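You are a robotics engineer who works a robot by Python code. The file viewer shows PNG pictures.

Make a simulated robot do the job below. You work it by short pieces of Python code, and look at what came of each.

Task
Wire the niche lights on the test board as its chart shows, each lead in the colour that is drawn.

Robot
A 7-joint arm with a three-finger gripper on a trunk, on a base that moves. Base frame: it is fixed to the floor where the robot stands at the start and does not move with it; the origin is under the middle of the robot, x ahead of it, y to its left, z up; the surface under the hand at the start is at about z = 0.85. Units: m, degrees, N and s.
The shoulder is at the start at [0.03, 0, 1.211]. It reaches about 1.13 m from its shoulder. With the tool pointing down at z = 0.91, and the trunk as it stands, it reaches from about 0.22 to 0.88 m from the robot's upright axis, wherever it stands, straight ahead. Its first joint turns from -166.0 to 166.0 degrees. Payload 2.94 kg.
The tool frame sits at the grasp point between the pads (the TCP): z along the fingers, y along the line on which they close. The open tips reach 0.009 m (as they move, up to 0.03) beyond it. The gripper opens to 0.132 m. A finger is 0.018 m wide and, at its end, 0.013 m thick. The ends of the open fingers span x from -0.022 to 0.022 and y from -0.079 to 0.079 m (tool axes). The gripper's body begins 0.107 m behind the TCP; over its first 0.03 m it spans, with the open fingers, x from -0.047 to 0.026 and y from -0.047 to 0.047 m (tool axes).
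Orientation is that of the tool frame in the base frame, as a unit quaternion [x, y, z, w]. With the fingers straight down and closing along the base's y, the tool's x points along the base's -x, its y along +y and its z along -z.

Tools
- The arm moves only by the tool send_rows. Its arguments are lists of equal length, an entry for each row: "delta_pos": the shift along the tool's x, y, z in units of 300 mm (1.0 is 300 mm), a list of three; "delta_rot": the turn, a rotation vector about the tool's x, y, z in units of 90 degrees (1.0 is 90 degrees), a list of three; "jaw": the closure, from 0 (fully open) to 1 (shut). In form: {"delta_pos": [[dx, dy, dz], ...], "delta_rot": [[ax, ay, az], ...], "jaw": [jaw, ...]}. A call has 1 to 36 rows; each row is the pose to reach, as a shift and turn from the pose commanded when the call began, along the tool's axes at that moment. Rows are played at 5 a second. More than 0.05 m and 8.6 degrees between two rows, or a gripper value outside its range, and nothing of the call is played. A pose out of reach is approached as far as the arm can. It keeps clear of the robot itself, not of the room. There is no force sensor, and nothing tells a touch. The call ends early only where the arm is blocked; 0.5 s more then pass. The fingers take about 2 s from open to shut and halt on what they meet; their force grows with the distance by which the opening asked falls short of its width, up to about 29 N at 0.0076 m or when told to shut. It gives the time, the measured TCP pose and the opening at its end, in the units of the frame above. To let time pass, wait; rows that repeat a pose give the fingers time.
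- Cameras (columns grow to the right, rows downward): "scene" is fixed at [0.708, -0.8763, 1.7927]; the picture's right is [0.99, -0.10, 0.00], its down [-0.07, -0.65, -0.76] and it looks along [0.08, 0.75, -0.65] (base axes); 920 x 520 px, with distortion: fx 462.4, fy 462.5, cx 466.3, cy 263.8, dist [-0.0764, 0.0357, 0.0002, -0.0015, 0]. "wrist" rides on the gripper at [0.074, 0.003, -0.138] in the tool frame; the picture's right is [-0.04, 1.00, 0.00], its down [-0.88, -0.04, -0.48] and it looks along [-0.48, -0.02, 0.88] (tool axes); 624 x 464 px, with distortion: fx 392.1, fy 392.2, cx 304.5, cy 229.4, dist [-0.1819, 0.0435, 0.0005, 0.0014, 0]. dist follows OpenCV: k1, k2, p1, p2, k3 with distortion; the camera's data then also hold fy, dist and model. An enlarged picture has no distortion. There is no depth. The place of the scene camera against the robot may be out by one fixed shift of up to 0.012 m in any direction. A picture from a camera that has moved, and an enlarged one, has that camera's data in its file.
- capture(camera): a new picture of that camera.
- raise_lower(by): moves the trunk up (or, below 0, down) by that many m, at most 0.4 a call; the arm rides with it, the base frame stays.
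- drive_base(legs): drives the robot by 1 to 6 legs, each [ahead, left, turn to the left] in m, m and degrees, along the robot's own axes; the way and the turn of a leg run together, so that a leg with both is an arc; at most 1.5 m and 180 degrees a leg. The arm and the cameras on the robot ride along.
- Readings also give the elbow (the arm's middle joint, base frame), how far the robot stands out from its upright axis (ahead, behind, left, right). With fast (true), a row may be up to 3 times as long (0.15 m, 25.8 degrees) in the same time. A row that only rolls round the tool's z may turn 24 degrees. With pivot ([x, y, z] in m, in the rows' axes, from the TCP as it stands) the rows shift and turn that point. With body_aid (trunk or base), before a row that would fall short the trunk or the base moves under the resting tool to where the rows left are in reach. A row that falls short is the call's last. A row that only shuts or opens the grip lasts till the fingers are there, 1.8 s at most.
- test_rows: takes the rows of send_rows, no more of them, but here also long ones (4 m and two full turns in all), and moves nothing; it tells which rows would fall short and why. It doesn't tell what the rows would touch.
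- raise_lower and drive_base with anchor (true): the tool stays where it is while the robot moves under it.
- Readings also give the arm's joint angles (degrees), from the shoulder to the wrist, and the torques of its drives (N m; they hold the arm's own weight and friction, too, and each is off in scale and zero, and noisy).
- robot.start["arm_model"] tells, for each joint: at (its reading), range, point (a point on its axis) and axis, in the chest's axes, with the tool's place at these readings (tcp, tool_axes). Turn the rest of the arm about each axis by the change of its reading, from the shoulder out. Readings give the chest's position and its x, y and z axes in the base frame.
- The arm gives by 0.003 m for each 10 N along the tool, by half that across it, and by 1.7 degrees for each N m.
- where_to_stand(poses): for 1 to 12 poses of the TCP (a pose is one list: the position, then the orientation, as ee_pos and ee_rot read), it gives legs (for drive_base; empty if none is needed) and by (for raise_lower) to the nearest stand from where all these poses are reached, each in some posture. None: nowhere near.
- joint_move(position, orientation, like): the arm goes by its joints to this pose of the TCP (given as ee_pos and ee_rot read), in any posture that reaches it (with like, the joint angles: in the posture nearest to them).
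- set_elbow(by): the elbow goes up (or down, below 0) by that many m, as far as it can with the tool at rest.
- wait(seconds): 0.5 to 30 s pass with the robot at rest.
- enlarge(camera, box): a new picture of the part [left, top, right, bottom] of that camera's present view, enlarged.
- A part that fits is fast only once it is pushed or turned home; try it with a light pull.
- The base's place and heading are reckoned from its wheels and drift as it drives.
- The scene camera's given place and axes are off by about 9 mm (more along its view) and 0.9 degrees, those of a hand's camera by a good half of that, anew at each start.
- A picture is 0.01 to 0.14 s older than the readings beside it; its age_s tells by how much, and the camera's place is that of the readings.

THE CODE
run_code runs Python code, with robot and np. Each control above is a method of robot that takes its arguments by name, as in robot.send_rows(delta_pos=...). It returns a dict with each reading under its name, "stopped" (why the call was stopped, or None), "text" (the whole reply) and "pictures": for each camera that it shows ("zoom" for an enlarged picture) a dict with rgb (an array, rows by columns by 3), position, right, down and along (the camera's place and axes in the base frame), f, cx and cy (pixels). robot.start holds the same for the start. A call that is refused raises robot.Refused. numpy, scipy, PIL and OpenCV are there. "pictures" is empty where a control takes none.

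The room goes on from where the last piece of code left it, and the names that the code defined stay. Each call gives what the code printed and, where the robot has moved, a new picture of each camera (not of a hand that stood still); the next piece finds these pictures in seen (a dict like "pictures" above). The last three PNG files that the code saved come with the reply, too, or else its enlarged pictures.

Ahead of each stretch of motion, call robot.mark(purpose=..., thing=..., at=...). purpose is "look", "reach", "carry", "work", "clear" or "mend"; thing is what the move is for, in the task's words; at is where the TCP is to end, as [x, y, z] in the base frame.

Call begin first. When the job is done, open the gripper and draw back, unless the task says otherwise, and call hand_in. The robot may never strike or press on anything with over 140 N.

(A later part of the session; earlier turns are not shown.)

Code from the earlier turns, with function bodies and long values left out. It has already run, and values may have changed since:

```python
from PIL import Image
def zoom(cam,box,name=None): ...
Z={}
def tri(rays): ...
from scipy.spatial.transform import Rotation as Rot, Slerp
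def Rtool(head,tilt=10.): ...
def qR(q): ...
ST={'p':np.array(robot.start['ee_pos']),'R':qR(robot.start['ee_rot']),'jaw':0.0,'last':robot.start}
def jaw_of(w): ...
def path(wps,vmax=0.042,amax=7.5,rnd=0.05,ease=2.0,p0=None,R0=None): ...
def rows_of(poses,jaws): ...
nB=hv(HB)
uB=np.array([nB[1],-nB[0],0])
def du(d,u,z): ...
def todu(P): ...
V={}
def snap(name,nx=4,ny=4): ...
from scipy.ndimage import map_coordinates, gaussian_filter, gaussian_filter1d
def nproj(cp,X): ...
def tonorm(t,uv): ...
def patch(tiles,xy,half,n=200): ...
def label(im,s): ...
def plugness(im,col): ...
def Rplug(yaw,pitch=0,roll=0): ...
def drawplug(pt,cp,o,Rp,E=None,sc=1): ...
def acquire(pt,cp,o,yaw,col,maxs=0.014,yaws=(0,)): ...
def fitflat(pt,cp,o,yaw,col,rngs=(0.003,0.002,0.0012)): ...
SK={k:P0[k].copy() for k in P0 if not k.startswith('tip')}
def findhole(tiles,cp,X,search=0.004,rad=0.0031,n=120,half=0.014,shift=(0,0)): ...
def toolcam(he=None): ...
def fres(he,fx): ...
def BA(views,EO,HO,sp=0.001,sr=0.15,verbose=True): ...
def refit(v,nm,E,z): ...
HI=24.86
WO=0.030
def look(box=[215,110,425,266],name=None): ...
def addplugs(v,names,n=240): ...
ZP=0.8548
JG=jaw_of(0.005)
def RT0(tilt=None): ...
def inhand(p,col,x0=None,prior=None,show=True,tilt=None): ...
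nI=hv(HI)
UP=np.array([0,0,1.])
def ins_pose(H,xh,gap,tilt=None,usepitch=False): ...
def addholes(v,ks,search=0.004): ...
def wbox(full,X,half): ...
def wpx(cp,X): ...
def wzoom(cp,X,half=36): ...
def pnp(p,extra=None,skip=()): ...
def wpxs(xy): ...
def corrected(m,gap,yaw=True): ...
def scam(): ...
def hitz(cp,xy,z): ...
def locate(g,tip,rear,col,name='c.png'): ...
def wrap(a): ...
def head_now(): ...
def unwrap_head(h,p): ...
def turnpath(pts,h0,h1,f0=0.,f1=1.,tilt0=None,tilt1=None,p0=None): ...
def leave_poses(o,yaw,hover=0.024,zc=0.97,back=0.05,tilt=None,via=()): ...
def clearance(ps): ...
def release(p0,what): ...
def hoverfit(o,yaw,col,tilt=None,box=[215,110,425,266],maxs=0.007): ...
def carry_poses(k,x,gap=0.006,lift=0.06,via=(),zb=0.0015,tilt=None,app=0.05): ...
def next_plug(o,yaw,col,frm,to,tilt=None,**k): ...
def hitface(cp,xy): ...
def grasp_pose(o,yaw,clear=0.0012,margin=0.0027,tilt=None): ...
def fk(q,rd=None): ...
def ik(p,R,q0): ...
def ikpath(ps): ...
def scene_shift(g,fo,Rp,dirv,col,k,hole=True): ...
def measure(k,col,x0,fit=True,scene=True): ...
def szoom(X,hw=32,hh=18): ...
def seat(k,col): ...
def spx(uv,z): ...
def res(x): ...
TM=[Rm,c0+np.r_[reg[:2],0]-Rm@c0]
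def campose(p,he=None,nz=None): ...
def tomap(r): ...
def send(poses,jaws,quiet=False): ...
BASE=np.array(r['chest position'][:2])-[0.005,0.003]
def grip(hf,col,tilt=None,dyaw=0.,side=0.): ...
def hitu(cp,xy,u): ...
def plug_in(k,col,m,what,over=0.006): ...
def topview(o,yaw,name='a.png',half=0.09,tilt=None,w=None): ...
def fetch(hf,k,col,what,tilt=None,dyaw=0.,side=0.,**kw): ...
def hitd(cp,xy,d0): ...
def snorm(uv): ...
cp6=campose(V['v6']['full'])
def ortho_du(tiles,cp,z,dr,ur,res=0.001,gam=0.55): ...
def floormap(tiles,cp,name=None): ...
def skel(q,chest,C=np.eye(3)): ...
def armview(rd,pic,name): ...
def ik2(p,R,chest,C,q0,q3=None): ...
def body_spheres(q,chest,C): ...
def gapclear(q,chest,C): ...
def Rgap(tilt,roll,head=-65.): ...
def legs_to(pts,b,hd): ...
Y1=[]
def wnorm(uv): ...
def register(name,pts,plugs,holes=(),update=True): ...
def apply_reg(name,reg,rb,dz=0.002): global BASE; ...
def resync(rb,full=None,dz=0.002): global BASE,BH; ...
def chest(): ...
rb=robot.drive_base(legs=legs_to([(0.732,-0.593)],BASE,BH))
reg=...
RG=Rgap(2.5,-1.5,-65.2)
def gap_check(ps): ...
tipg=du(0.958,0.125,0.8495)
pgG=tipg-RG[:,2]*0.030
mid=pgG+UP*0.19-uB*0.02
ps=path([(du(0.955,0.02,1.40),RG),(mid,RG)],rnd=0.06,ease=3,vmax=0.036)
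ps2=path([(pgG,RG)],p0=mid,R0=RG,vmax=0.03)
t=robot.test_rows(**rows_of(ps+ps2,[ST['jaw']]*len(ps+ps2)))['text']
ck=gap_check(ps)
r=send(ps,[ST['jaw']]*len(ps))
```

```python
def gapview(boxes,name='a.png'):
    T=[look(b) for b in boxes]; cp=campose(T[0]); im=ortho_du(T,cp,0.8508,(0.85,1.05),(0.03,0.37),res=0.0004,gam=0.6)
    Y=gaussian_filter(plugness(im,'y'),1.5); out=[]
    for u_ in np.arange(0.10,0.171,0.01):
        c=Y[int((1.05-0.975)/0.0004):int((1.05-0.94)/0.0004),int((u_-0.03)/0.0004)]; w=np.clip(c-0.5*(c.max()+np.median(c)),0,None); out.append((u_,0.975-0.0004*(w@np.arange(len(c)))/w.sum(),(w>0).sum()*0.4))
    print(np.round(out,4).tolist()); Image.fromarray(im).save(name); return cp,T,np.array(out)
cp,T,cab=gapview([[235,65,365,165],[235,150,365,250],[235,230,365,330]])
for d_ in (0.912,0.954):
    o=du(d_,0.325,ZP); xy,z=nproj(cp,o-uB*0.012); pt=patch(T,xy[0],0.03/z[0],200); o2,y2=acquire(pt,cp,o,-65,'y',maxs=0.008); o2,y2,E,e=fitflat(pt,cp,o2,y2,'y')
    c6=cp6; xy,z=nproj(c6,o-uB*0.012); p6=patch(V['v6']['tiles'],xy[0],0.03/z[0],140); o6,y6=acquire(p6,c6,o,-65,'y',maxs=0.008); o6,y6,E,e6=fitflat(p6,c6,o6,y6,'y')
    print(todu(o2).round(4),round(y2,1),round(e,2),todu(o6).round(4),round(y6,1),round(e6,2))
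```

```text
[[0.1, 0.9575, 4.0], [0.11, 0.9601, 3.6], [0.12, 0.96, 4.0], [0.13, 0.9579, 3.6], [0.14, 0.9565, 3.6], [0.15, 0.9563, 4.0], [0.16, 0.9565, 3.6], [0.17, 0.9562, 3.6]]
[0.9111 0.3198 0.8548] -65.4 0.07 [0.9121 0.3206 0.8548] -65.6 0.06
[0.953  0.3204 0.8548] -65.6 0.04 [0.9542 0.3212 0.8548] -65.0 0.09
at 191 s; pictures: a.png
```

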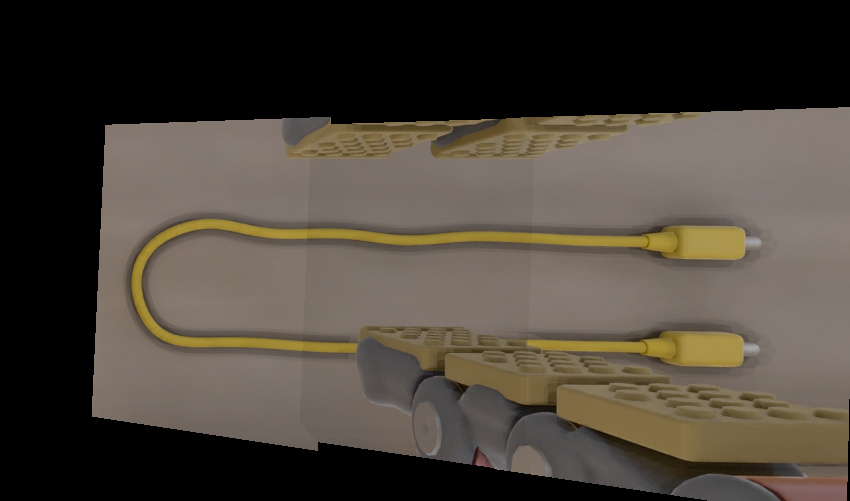

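```python
def loopu(T,cp):
    im=ortho_du(T,cp,0.8508,(0.925,0.945),(0.06,0.11),res=0.0002,gam=0.6); c=gaussian_filter(plugness(im,'y'),1.5)[45:55].mean(0); w=np.clip(c-0.5*(c.max()+np.median(c)),0,None); return 0.06+0.0002*(w@np.arange(len(c)))/w.sum()
u_loop=loopu(T,cp); u_nose=todu(o2)[1]; print(u_loop,u_nose,loopu(V['v6']['tiles'],cp6),todu(o6)[1])
ph=pgG+UP*0.015+np.array([0.002,0,0])
ps=path([(ph,RG)],vmax=0.026,ease=3); r=send(ps,[ST['jaw']]*len(ps)); print(gapclear(r['joint angles'],*chest()),r['joint torques'])
cp,T,cab=gapview([[215,90,385,215],[235,190,385,300],[235,280,385,390],[235,350,385,460]])
o=du(0.953,0.3204,ZP); xy,z=nproj(cp,o-uB*0.012); T.append(wzoom(cp,o-uB*0.012)); pt=patch(T[-1:],xy[0],0.03/z[0],200); o3,y3=acquire(pt,cp,o,-65,'y',maxs=0.005); o3,y3,E,e=fitflat(pt,cp,o3,y3,'y')
tc=toolcam(); Rt=cp[1]@tc[1].T; pt_=cp[0]-Rt@tc[0]
print('loop',loopu(T,cp),'nose',todu(o3).round(4),e,'cam',todu(cp[0]).round(4),'tcp',todu(pt_).round(4),'cmd',todu(ST['p']).round(4)); Image.fromarray(drawplug(pt,cp,o3,Rplug(y3),E)).save('b.png')
```

```text
0.08448180927212574 0.32043214928918895 0.08520064785314527 0.3211699717351458
t 193.3 n 10 pos [0.9168, 0.2985, 0.8953] err mm [-5.4  2.2  0.8] deg [0.23 0.2  0.01] w 0.0302 q [48.8, 73.4, 20.9, 48.4, -3.7, 35.4, 19.7] stop None
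(np.float64(0.024602039788207304), np.float64(0.036063646272589664), np.float64(53.01002080352483)) [-0.34, -41.52, -22.27, -9.88, 0.2, -0.17, 0.08]
[[0.1, 0.9567, 4.0], [0.11, 0.9591, 4.0], [0.12, 0.9586, 4.0], [0.13, 0.9565, 3.6], [0.14, 0.9553, 3.6], [0.15, 0.9553, 4.0], [0.16, 0.9554, 3.6], [0.17, 0.955, 3.6]]
loop 0.08371185397626234 nose [0.9519 0.3194 0.8548] 0.05306845060282228 cam [0.9574 0.0481 1.0184] tcp [0.9565 0.1209 0.8949] cmd [0.9606 0.1245 0.8945]
at 193 s; pictures: scene, wrist, a.png, b.png
```

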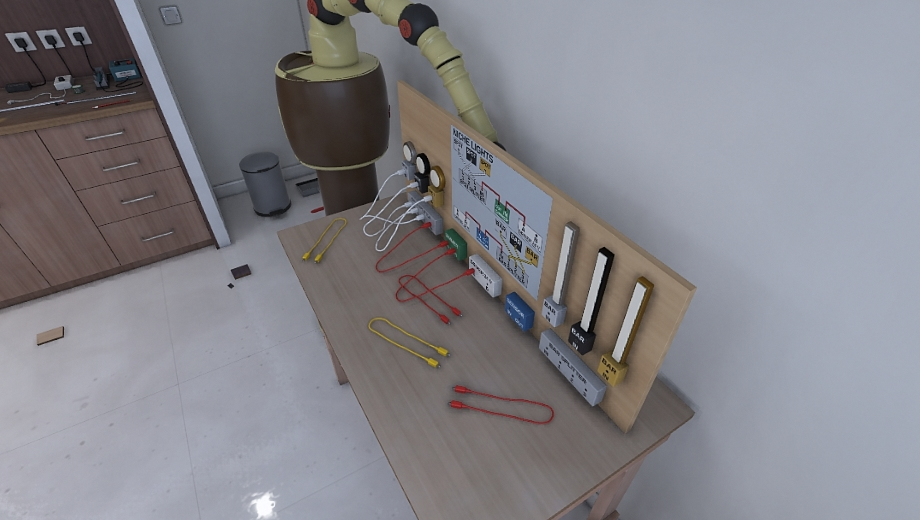

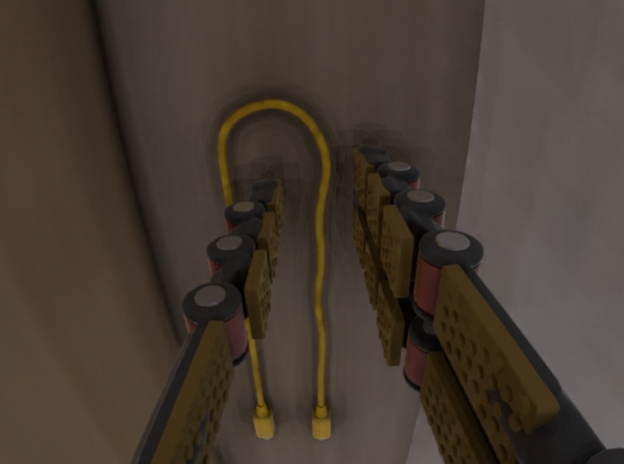

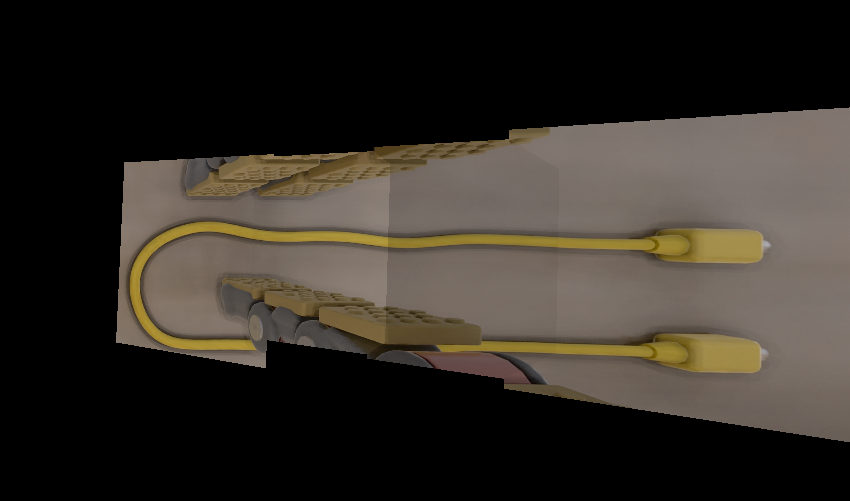

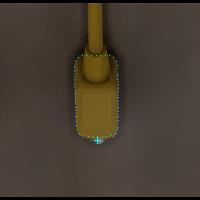

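```python
pg=ST['p']-UP*0.0158+nB*0.0015+uB*0.002
ps=path([(pg,RG)],vmax=0.008,ease=1.5); n=len(ps)
r=send(ps+[(pg,RG)],[ST['jaw']]*n+[1.0]); print(r['joint torques'],gapclear(r['joint angles'],*chest()))
g=look([255,135,385,275]); Image.fromarray(np.clip((g['rgb']/255.)**0.6*255,0,255).astype(np.uint8)).save('a.png')
```

```text
t 195.5 n 5 pos [0.9198, 0.2972, 0.8796] err mm [-4.6  2.1  0.9] deg [0.04 0.32 0.  ] w 0.002 q [48.6, 76.0, 20.1, 46.3, -4.0, 35.6, 20.1] stop None
[-0.15, -41.49, -22.0, -10.49, -0.03, -0.02, 0.21] (np.float64(0.023687742079796896), np.float64(0.03296484360590006), np.float64(52.705246697689155))
at 196 s; pictures: scene, wrist, a.png
```

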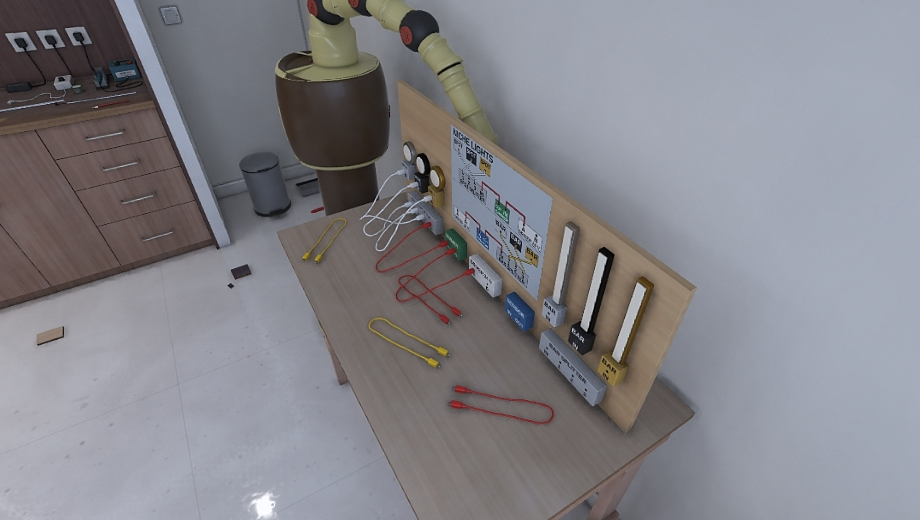

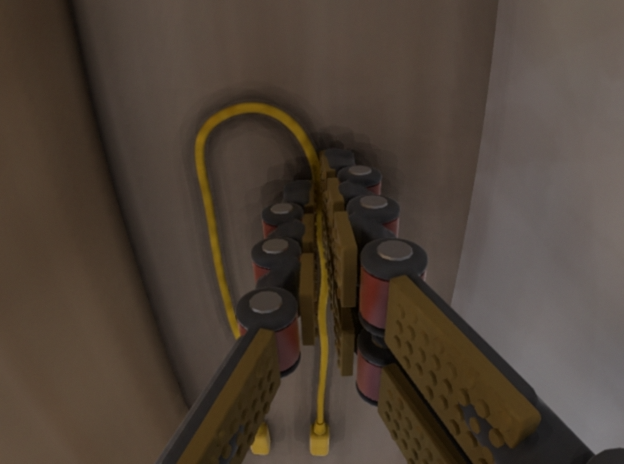

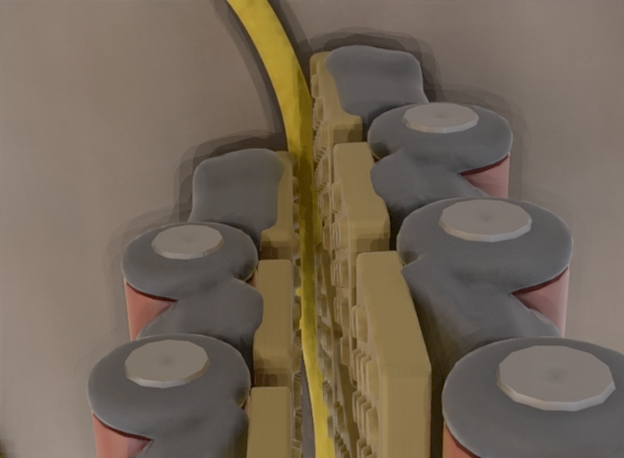

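```python
robot.mark(purpose='carry',thing='third yellow lead, out from behind the board',at=du(0.955,0.05,1.64).tolist())
ps=path([(ST['p']+UP*0.16-uB*0.012-nB*0.002,RG)],vmax=0.024,ease=3); ck=gap_check(ps); print(ck[:,7:9].min(0))
r=send(ps,[1.0]*len(ps))
g=look([215,90,425,300]); Image.fromarray(np.clip((g['rgb']/255.)**0.6*255,0,255).astype(np.uint8)).save('a.png')
```

```text
[27.04174556 28.13206762]
t 198.0 n 10 pos [0.9146, 0.306, 1.0397] err mm [-2.9  0.8  1. ] deg [0.04 0.32 0.  ] w 0.0013 q [48.5, 54.5, 23.6, 61.6, -3.8, 38.3, 19.9] stop None
at 198 s; pictures: scene, wrist, a.png
```

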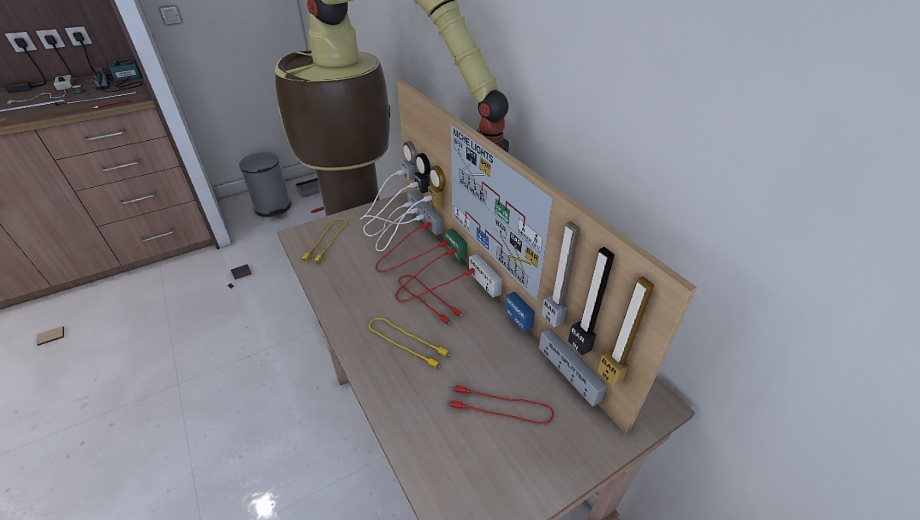

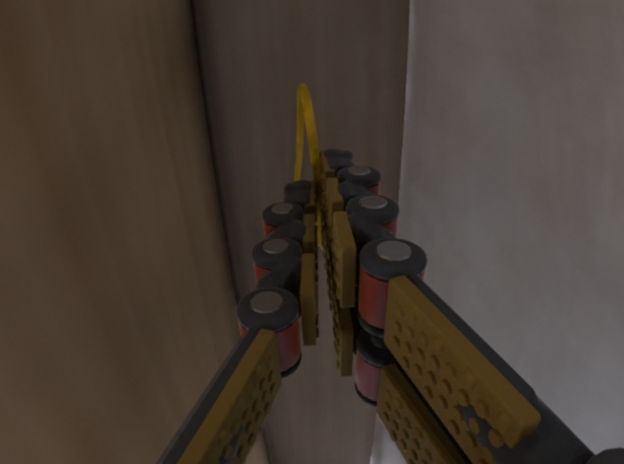

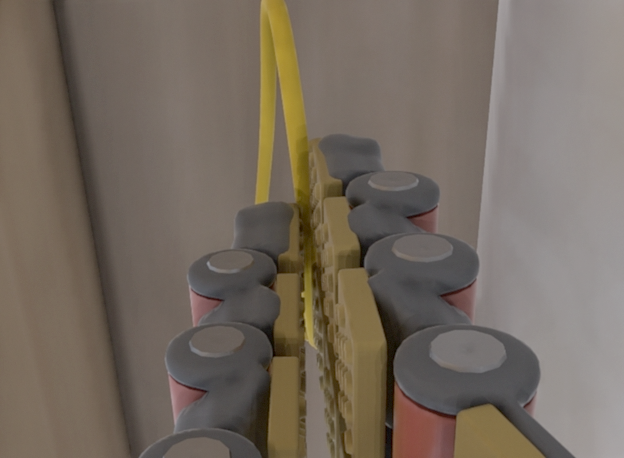

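```python
ps=path([(du(0.957,0.07,1.66),RG),(du(0.72,-0.15,1.66),Rgap(2.5,0,-65.2))],rnd=0.05,vmax=0.036,ease=4); ck=gap_check(ps); print(len(ps),ck[:,6].max(),ck[:,7:9].min(0)); assert ck[:,7:9].min()>20 and len(ps)<=36
t=robot.test_rows(**rows_of(ps,[1.0]*len(ps)))['text']; print(t); assert 'every row' in t
r=send(ps,[1.0]*len(ps)); print(r['stands out'],r['trunk travel left (down, up)'])
g=look([215,60,425,300]); Image.fromarray(np.clip((g['rgb']/255.)**0.8*255,0,255).astype(np.uint8)).save('a.png')
```

```text
30 1.791750703723942e-05 [48.89275377 30.189552  ]
every row is in reach
t 204.5 n 30 pos [0.5864, 0.4412, 1.6631] err mm [-1.2 -1.1  3.1] deg [0.37 0.23 0.2 ] w 0.0013 q [70.9, -8.8, 9.5, 91.9, 0.3, 85.4, -5.5] stop None
[0.27, 0.287, 0.272, 0.457] [-0.53, 0.01]
at 205 s; pictures: scene, wrist, a.png
```

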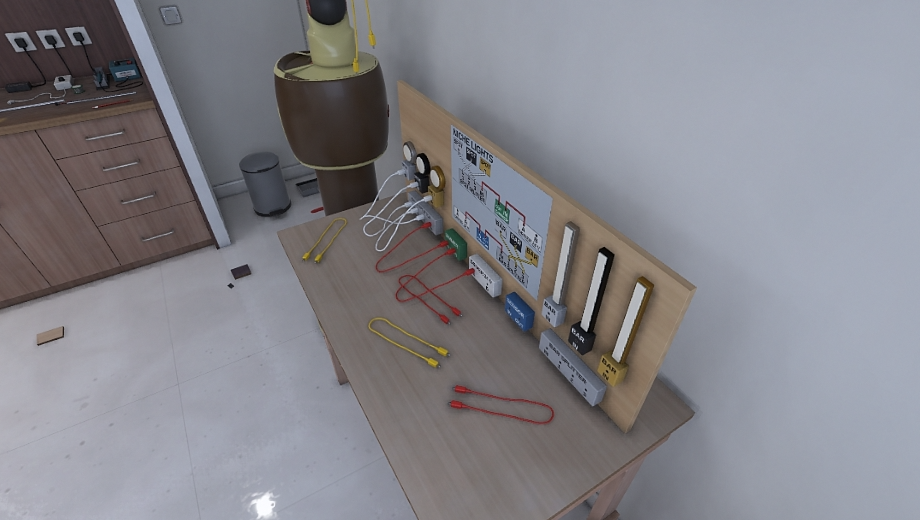

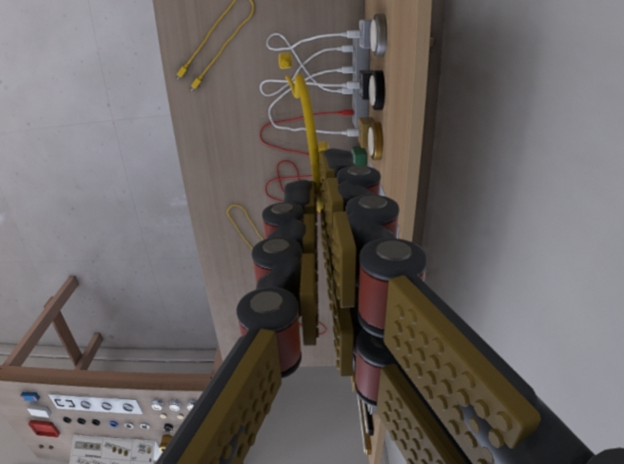

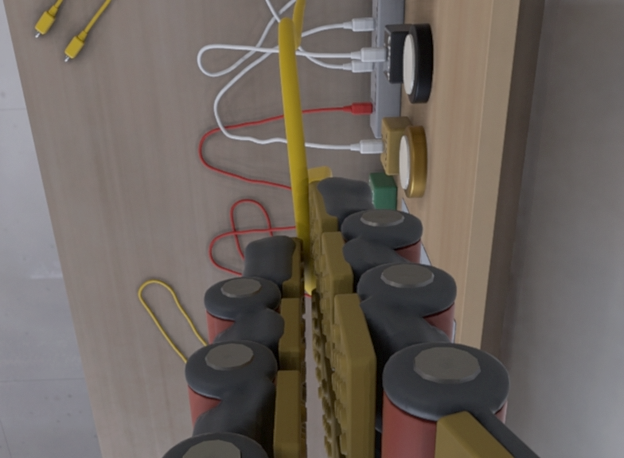

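```python
cpn=campose(robot.capture(camera='wrist')['pictures']['wrist']); print('other table',[todu(hitz(cpn,wnorm(q),0.9)).round(2) for q in [(10,378),(205,385)]],'its foot',todu(hitz(cpn,wnorm((75,277)),0.0)).round(2))
robot.mark(purpose='carry',thing='third yellow lead, to the table before the bar splitter',at=du(0.50,0.62,0.885).tolist())
rb=robot.raise_lower(by=-0.255); print(rb['stopped'],rb['gripper_width'])
rb=robot.drive_base(legs=legs_to([(0.62,-0.655),(0.22,-0.66),(0.03,-0.42),(0.042,0.42)],BASE,BH)); print(rb['stopped'],rb['gripper_width'],rb['trunk travel left (down, up)']); resync(rb)
```

```text
other table [array([-0.54,  0.93,  0.9 ]), array([0.3 , 0.92, 0.9 ])] its foot [-0.76  1.09  0.  ]
None 0.0013
None 0.0013 [-0.277, 0.263]
tcp [0.0698 0.8601 1.4067] turn [0.23 0.28 1.63] base du [0.075 0.414 0.   ] heading 1.67 chest [0.074 0.418 1.212] q [70.9, -9.2, 10.0, 92.0, 0.1, 85.0, -5.4]
at 240 s; pictures: scene, wrist
```

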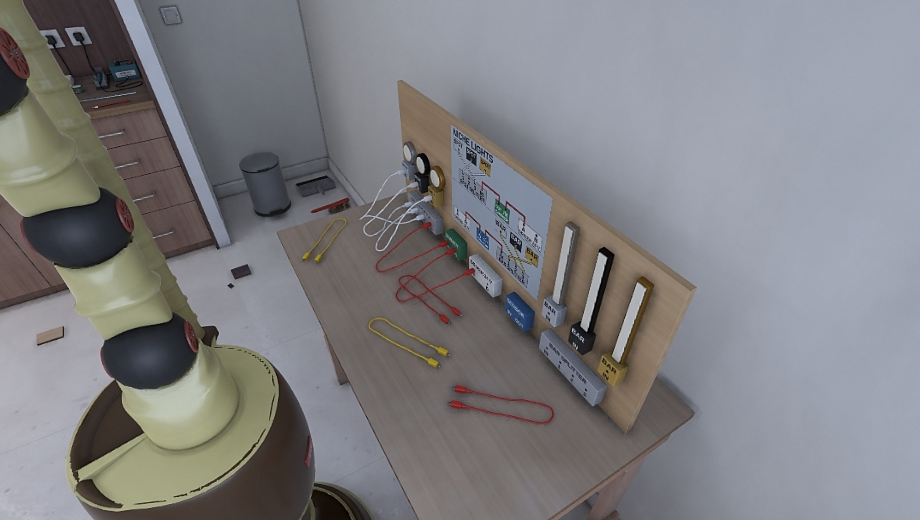

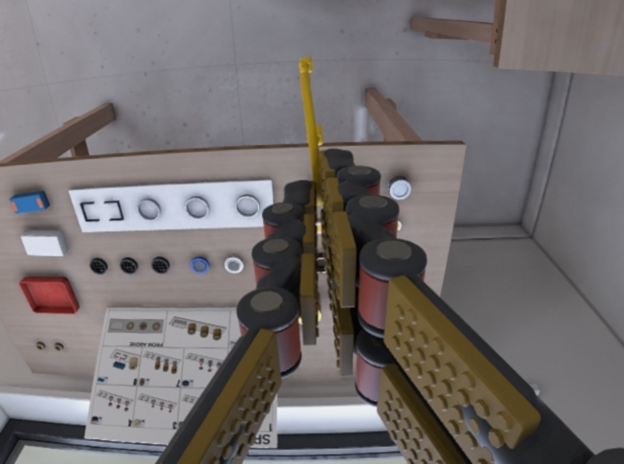

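```python
Rl=Rtool(-2,2.5)
ps=path([(du(0.35,0.80,1.38),Rtool(-30,2.5)),(du(0.55,0.77,1.25),Rl)],rnd=0.1,vmax=0.036,ease=4); Q=ikpath(ps)
r=send(ps,[1.0]*len(ps))
```

```text
ik end [ 14.3   6.7  16.8  87.    0.2  67.  -10.    0. ] min [ 14. -12.  10.  87.  -0.  67. -10.   0.] max [70.  7. 17. 96.  0. 84. -1.  0.]
t 245.3 n 19 pos [0.8243, -0.4657, 1.2511] err mm [-1.2 -3.2  1.1] deg [0.49 0.2  0.02] w 0.0013 q [14.8, 5.8, 17.2, 87.0, 1.0, 67.7, -11.4] stop None
at 245 s; pictures: scene, wrist
```

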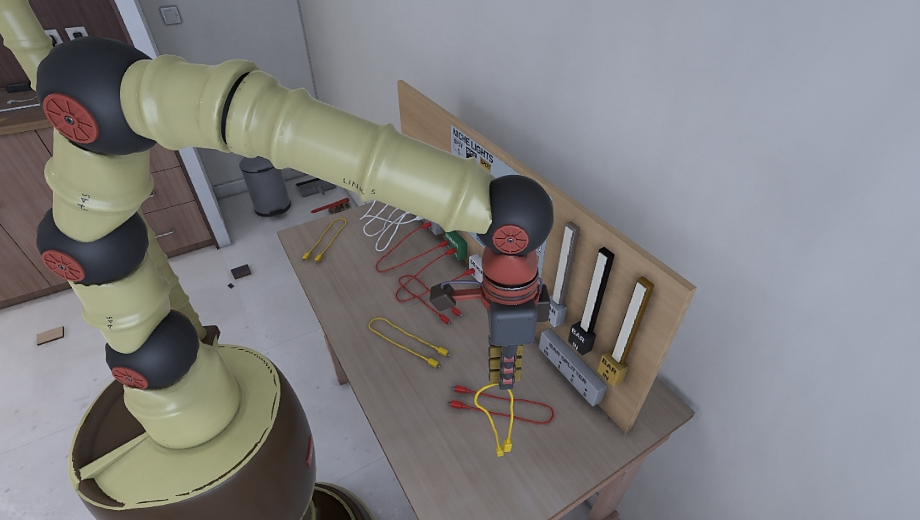

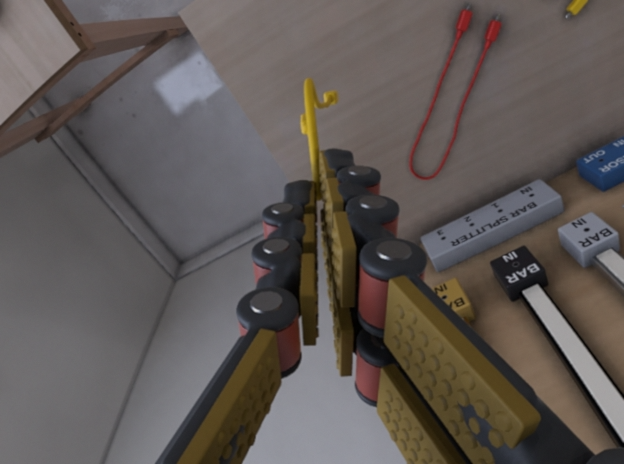

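```python
rb_raw=dict(ST['last'])
snap('v9')
reg=register('v9',[(SK['bs3'],(443,238)),(SK['bs2'],(473,224)),(SK['bs1'],(500,210)),(SK['bsI'],(530,195)),(SK['bS'],(586,230)),(SK['sO'],(602,165))],[],holes=['bs3','bs2','bs1','bsI','bS','bK','sO'])
Z['t']=zoom('scene',[420,360,590,480],'b.png')
```

```text
snap v9 23.6 s None [ 0.753  -0.4602  1.3875]
rough [ -7.9 -35.1   0.1] [0.01 0.   0.88]
fine [-15.4 -25.8  -0.4] [-0.02  0.04 -0.95] 0.39
at 248 s; pictures: a.png, b.png
```

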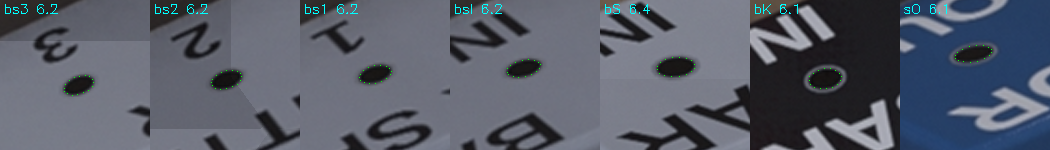

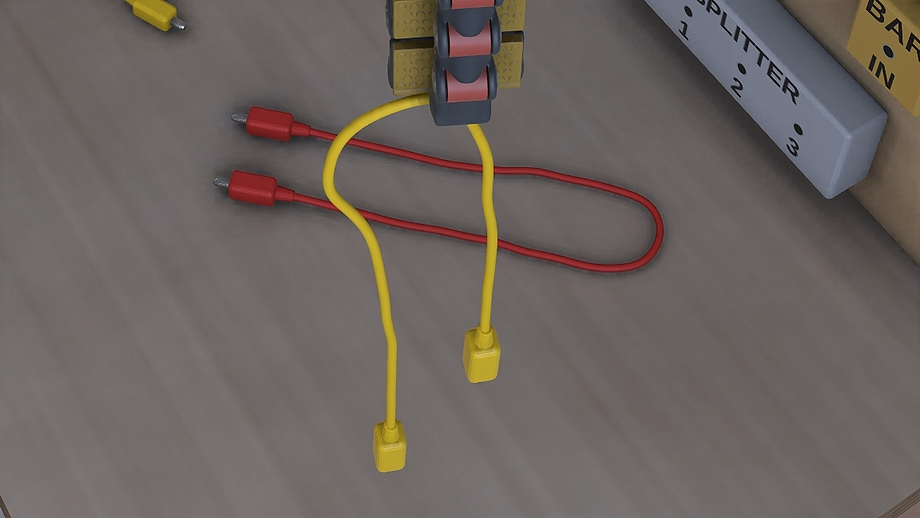

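```python
def shift_frame(name,reg):
    global BASE,BH
    c0=campose(V[name]['full'])[0]; Rm=Rot.from_rotvec([0,0,reg[5]]).as_matrix(); t=c0+np.r_[reg[:2],0]-Rm@c0
    TM[1]=Rm@TM[1]+t; TM[0]=Rm@TM[0]; ST['p']=Rm@ST['p']+t; ST['R']=Rm@ST['R']; BASE=(Rm@np.r_[BASE,0]+t)[:2]; BH+=np.degrees(reg[5])
    r=dict(ST['last']); r['ee_pos']=(Rm@np.array(r['ee_pos'])+t).tolist(); r['chest position']=(Rm@np.array(r['chest position'])+t).tolist(); r['ee_rot']=Rot.from_matrix(Rm@qR(r['ee_rot'])).as_quat().tolist(); ST['last']=r
shift_frame('v9',reg)
def fk(q,rd=None):
    ch,C=chest(); _,_,a,B=skel(q,ch,C); return a,B
cp=campose(V['v9']['full']); cs=scam(); tc=toolcam(); Rt=cp[1]@tc[1].T; pt_=cp[0]-Rt@tc[0]
print('tcp',todu(ST['p']).round(4),'tcp-cmd',((pt_-ST['p'])*1e3).round(1),Rot.from_matrix(Rt@ST['R'].T).as_rotvec(degrees=True).round(2),'base',todu(np.r_[BASE,0]).round(3),BH)
nr=lambda v:v/np.linalg.norm(v)
for w_,s_ in [((331,97),(390,447)),((304,124),(482,355))]:
    X,e=tri([(cp[0],nr(cp[1]@np.r_[wnorm(w_),1])),(cs[0],nr(cs[1]@np.r_[tonorm(Z['t'],s_),1]))]); print(todu(X).round(3),np.round(e,4))
R4=[locate(Z['t'],(232,118),(308,131),'r',None),locate(Z['t'],(214,182),(292,195),'r',None)]
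print('R4 loop',todu(hitz(cs,tonorm(Z['t'],(655,240)),0.851)).round(3))
```

```text
tcp [0.5246 0.7879 1.25  ] tcp-cmd [-2.  -2.1  2.3] [0.41 0.36 0.05] base [0.056 0.424 0.   ] 0.7158777568919072
[0.536 0.772 0.931] [0.0134 0.0134]
[0.536 0.802 1.049] [0.0032 0.0032]
scene plug [ 0.7574 -0.2446  0.8548] du [0.581 0.544 0.855] yaw 160.9 e 0.04
scene plug [ 0.7439 -0.2843  0.8548] du [0.552 0.574 0.855] yaw 161.2 e 0.06
R4 loop [0.731 0.721 0.851]
at 248 s; pictures: 578_zoom.png, 579_zoom.png
```

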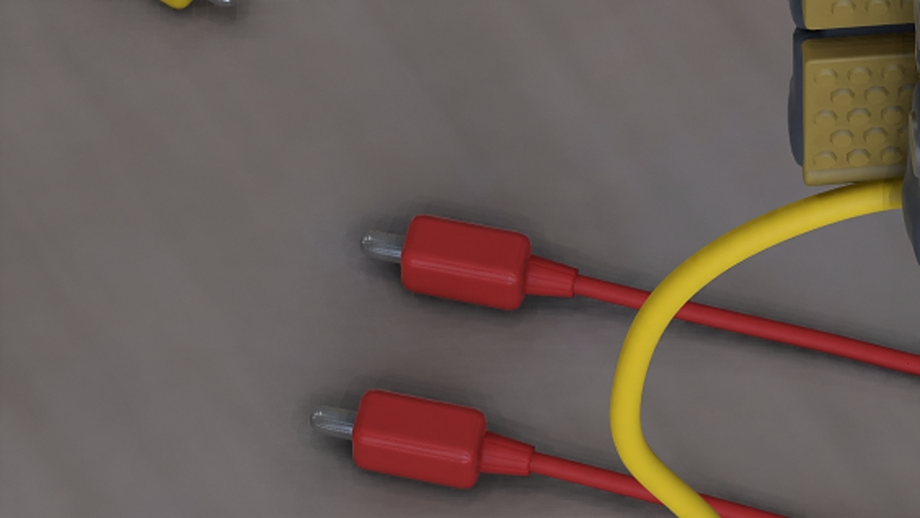

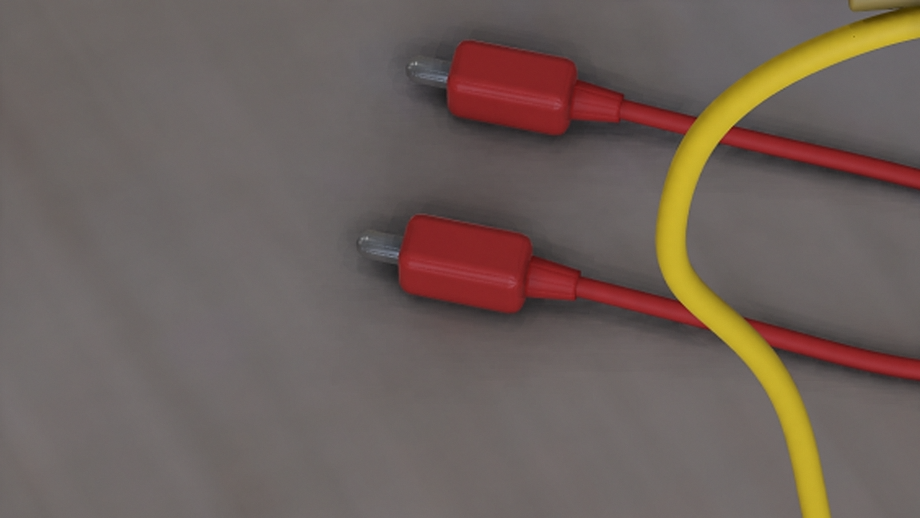

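```python
Rl=Rtool(-2,2.5)
pe=du(0.465,0.61,0.889)
ps=path([(du(0.55,0.795,1.16),Rl),(du(0.51,0.70,1.075),Rl),(du(0.472,0.625,0.97),Rl),(pe,Rl)],rnd=0.05,vmax=0.028,ease=3); Q=ikpath(ps)
r=send(ps,[1.0]*len(ps))
Z['t']=zoom('scene',[380,360,600,510],'b.png')
```

```text
ik end [ -0.7   9.   44.  108.6  -0.9  15.9   4.3   0. ] min [ -1.   2.  18.  87.  -1.  16. -10.   0.] max [ 14.   9.  44. 110.   0.  66.   4.   0.]
t 252.6 n 19 pos [0.6796, -0.3549, 0.8912] err mm [-0.9 -0.9  2.2] deg [ 0.13  0.32 -0.14] w 0.0013 q [0.0, 8.2, 43.9, 109.1, 0.3, 16.4, 2.5] stop None
at 253 s; pictures: scene, wrist, b.png
```

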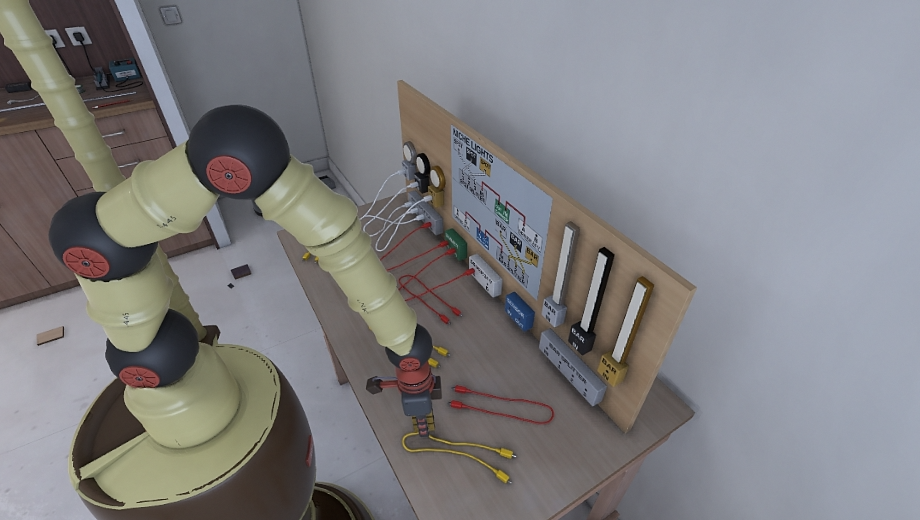

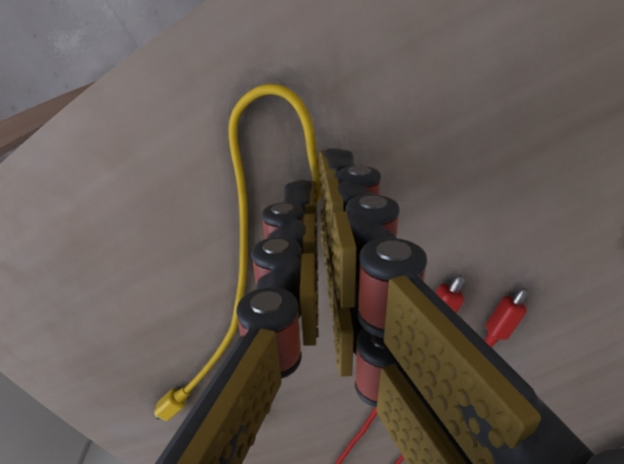

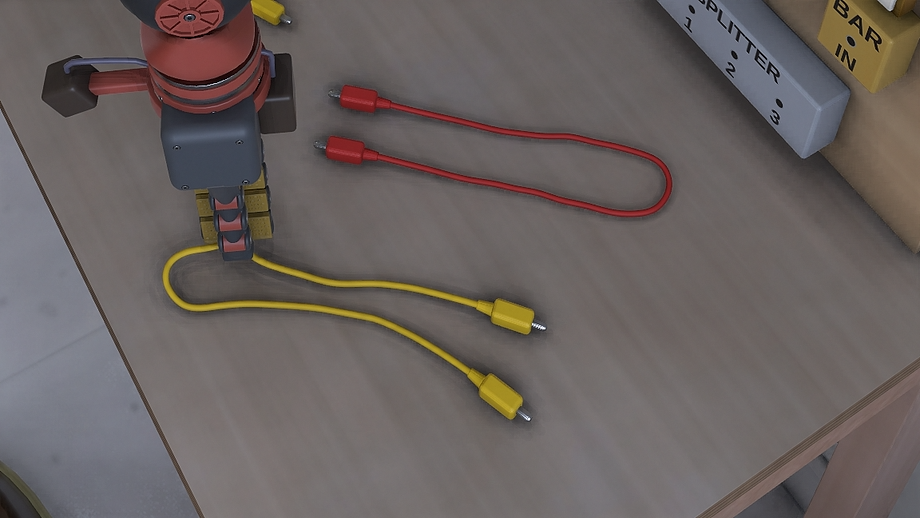

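```python
robot.mark(purpose='clear',thing='third yellow lead on the table',at=ST['p'].tolist())
send([(ST['p'],ST['R'])],[jaw_of(WO)])
o,yaw=R4[0]; pg,Rg=grasp_pose(o,yaw); ph=pg+UP*0.024; a=ST['p']+UP*0.03
w=[(a,ST['R'])]+turnpath([a+UP*0.035+(ph-a)*[.25,.25,0],ph+UP*0.035],head_now(),unwrap_head(yaw,ph),p0=a,tilt0=2.5)+[(ph,Rg)]
ps=path(w,rnd=0.03); clearance(ps); Q=ikpath(ps)
robot.mark(purpose='reach',thing='red lead, plug for BAR SPLITTER IN',at=pg.tolist())
send(ps,[ST['jaw']]*len(ps))
hf=hoverfit(o,yaw,'r')
```

```text
t 253.9 n 1 pos [0.6796, -0.3534, 0.8904] err mm [-0.9  0.6  1.4] deg [ 0.13  0.32 -0.03] w 0.0304 q [-0.1, 8.3, 43.9, 109.0, 0.1, 16.4, 2.8] stop None
face clearance mm [303, 300, 297, 294, 292, 287, 281, 276, 270, 264, 254, 245, 236, 228, 221, 214, 202, 191, 181, 172, 160, 142, 124, 109, 103, 103] table 19.8
ik end [  -8.7   22.9   38.9   83.5    6.3   42.7 -156.4    0. ] min [  -9.    4.   38.   83.   -1.   17. -156.    0.] max [ -0.  23.  43. 110.  11.  45.   4.   0.]
t 259.6 n 26 pos [0.7839, -0.2548, 0.909] err mm [-1.  -0.7  2.4] deg [ 0.17  0.26 -0.16] w 0.0304 q [-8.3, 21.6, 39.4, 84.3, 6.8, 42.9, -156.9] stop None
wrist plug [ 0.7573 -0.2448  0.8548] yaw 161.1 e 0.07 moved [-0.1 -0.2  0. ] | free dz 0.9 ypr [160.9  -0.3   0.2] | tcp-cmd [-2.1 -0.3  2.1]
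at 260 s; pictures: scene, wrist, a.png
```

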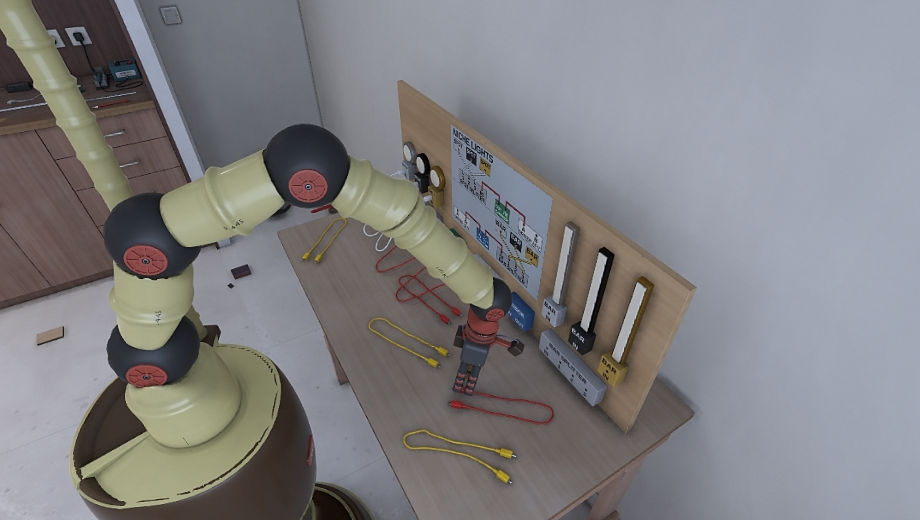

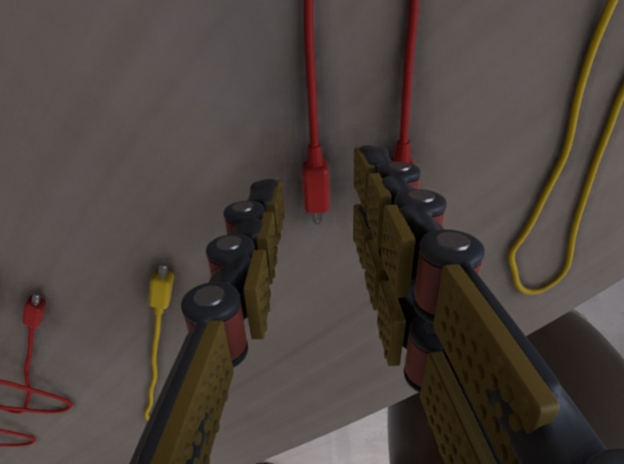

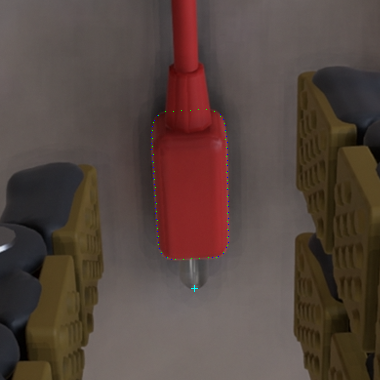

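```python
m=fetch(hf,'bsI','r','red lead, plug for BAR SPLITTER IN',lift=0.08,via=[du(0.66,0.56,0.965)],app=0.045,zb=0.0018)
```

```text
t 261.2 n 3 pos [0.7848, -0.252, 0.8831] err mm [-2.1  1.9  2.7] deg [0.12 0.5  0.05] w 0.013 q [-8.5, 24.2, 40.1, 82.9, 6.9, 41.0, -157.4] stop None
inhand mm [ 27.51  -0.23 -27.48] ypr [-0.9 -0.   0.5] sd [0.25 0.08 0.31] [0.2 0.9 0.5] n 86 rms 0.48
face clearance mm [101, 104, 113, 123, 130, 132, 133, 133, 132, 123, 115, 107, 101, 94, 87, 81, 75, 70, 65, 56, 26, 16] table 9.1
ik end [-11.1  34.2  29.   72.3   3.8  35.7 -17.3   0. ] min [ -11.   18.   29.   72.    4.   32. -157.    0.] max [ -7.  34.  40.  86.  14.  43. -17.   0.]
t 266.1 n 22 pos [0.947, -0.2081, 0.9326] err mm [-0.8 -1.3  3.5] deg [ 0.45  0.12 -0.02] w 0.013 q [-10.7, 32.9, 29.5, 73.1, 4.6, 35.5, -18.1] stop None
pnp ['sI', 'sO', 'bsI', 'bs1', 'bs2', 'bs3'] [-2.   1.4 -0.4] [-0.01  0.06  0.07] res 0.9
scene: shift along ray 0.4 mm, quality 1.1, hole off [-0.  -0.1]
inhand [ 27.8  -0.2 -28.1] [-0.8 -0.   0.5] HOLE-TIP fwd,left,up [ 8.12 -1.17 -1.62] yaw err 0.6 pitch -0.0 tcp-cmd [-2.1 -0.   3.4]
at 266 s; pictures: scene, wrist, b.png, a.png
```

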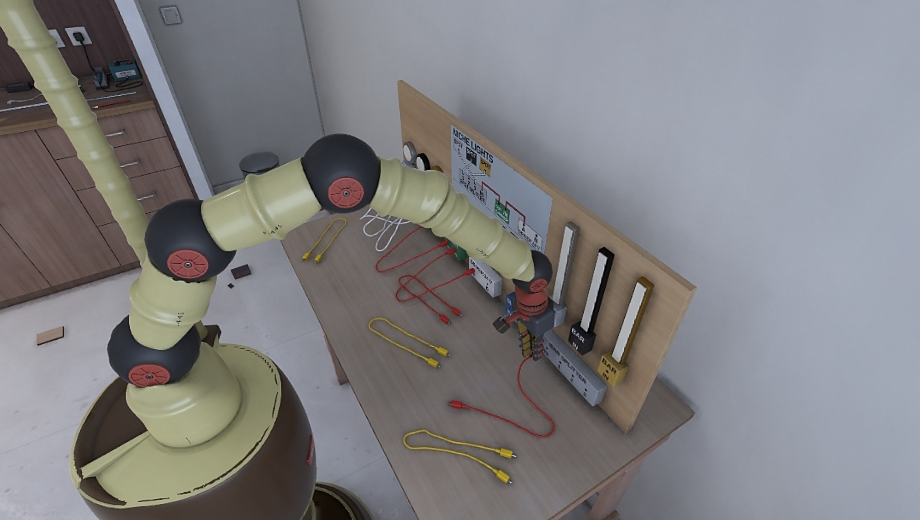

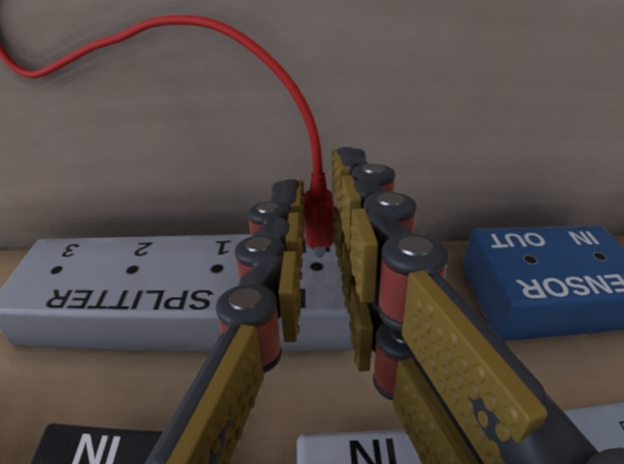

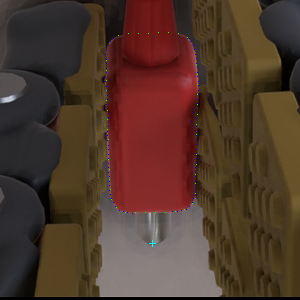

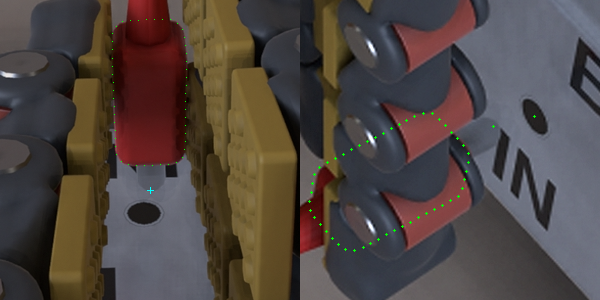

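```python
m['e'][1]*=0.8
m2=plug_in('bsI','r',m,'red lead, plug into BAR SPLITTER IN')
Z['t']=zoom('scene',[360,300,620,500],'b.png')
```

```text
t 267.4 n 6 pos [0.9587, -0.2042, 0.9275] err mm [-10.6  -6.8  -0. ] deg [-0.23  1.86  0.1 ] w 0.013 q [-11.1, 37.1, 27.5, 68.9, 3.6, 39.6, -16.6] stop None
push torques [-2.63, -41.02, -33.5, -24.96, 1.09, -7.84, 0.1] lag mm 12.5
pnp ['sI', 'sO', 'bsI', 'bs1', 'bs2', 'bs3'] [-0.9 -0.7  0. ] [-0.06  0.02  0.11] res 0.6
inhand [ 26.2  -0.4 -28. ] [-1.4 -0.2 -1.2] HOLE-TIP fwd,left,up [-0.69 -0.62  3.75] yaw err -0.3 pitch -2.2 tcp-cmd [-13.1  -4.7   0.9]
NOT HOME
at 267 s; pictures: scene, wrist, a.png, b.png
```

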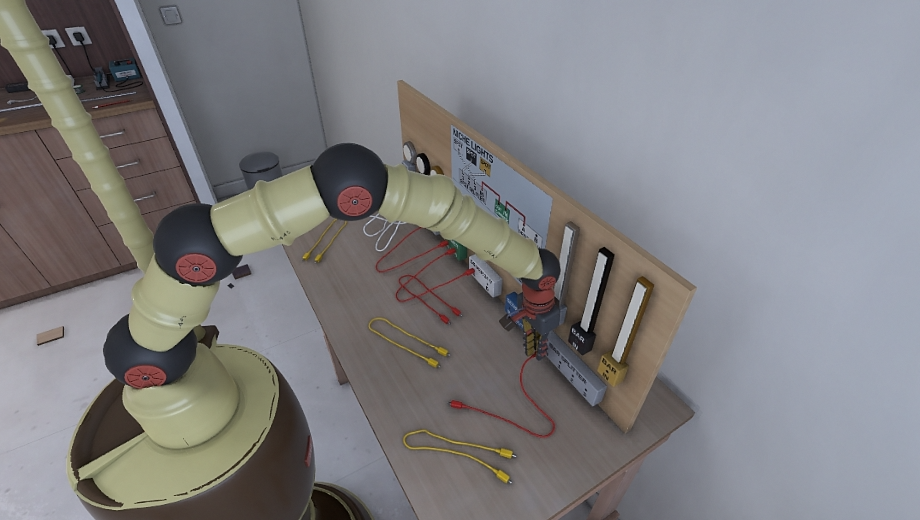

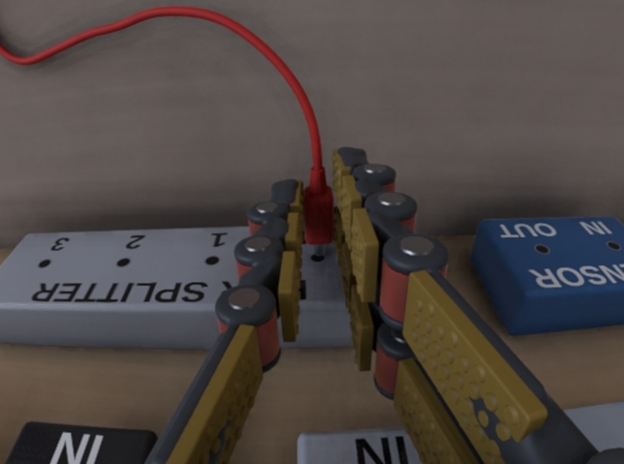

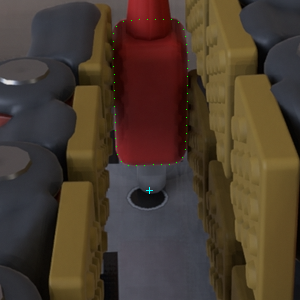

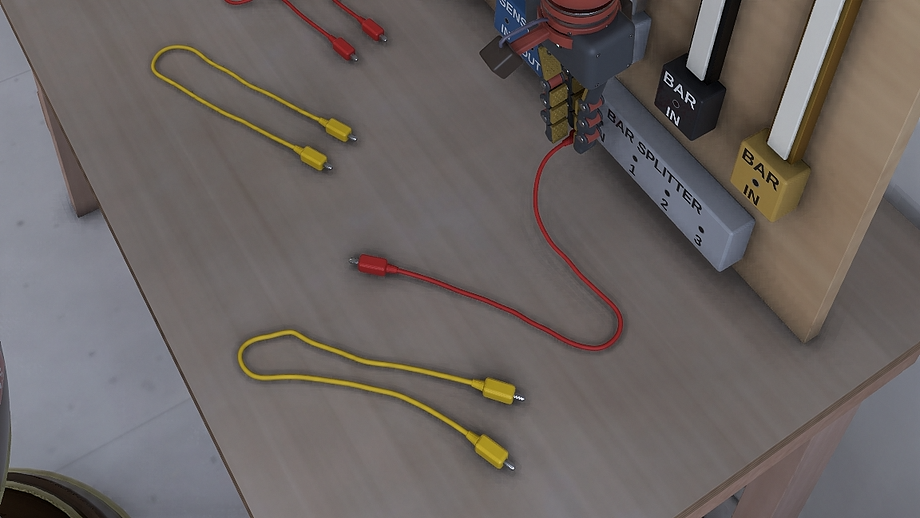

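```python
robot.mark(purpose='mend',thing='red lead, plug for BAR SPLITTER IN',at=(ST['p']-nI*0.016).tolist())
p0=ST['p'].copy(); R0=ST['R']; up=UP*0.0015
r=send([(p0-nI*0.008,R0),(p0-nI*0.016,R0),(p0-nI*0.020+up,R0),(p0-nI*0.0175+up,R0),(p0-nI*0.0145+up,R0)],[JG]*5); print(r['joint torques'])
m=measure('bsI','r',m2['x'])
```

```text
t 268.9 n 5 pos [0.9554, -0.2045, 0.9298] err mm [-0.7 -1.   0.8] deg [0.36 0.22 0.  ] w 0.013 q [-10.9, 34.3, 28.9, 71.6, 4.3, 36.3, -17.2] stop None
[-0.37, -34.14, -23.22, -11.32, 0.09, -0.34, 0.22]
pnp ['sI', 'sO', 'bsI', 'bs1', 'bs2', 'bs3'] [-1.9 -0.   0.1] [0.02 0.08 0.13] res 1.0
scene: shift along ray 3.5 mm, quality 1.3, hole off [ 0.1 -0. ]
inhand [ 23.9  -0.5 -28. ] [-1.8 -0.4 -0.4] HOLE-TIP fwd,left,up [ 3.23 -0.02  0.63] yaw err -0.9 pitch -0.5 tcp-cmd [-2.3  0.1  1.3]
at 269 s; pictures: scene, wrist, a.png
```

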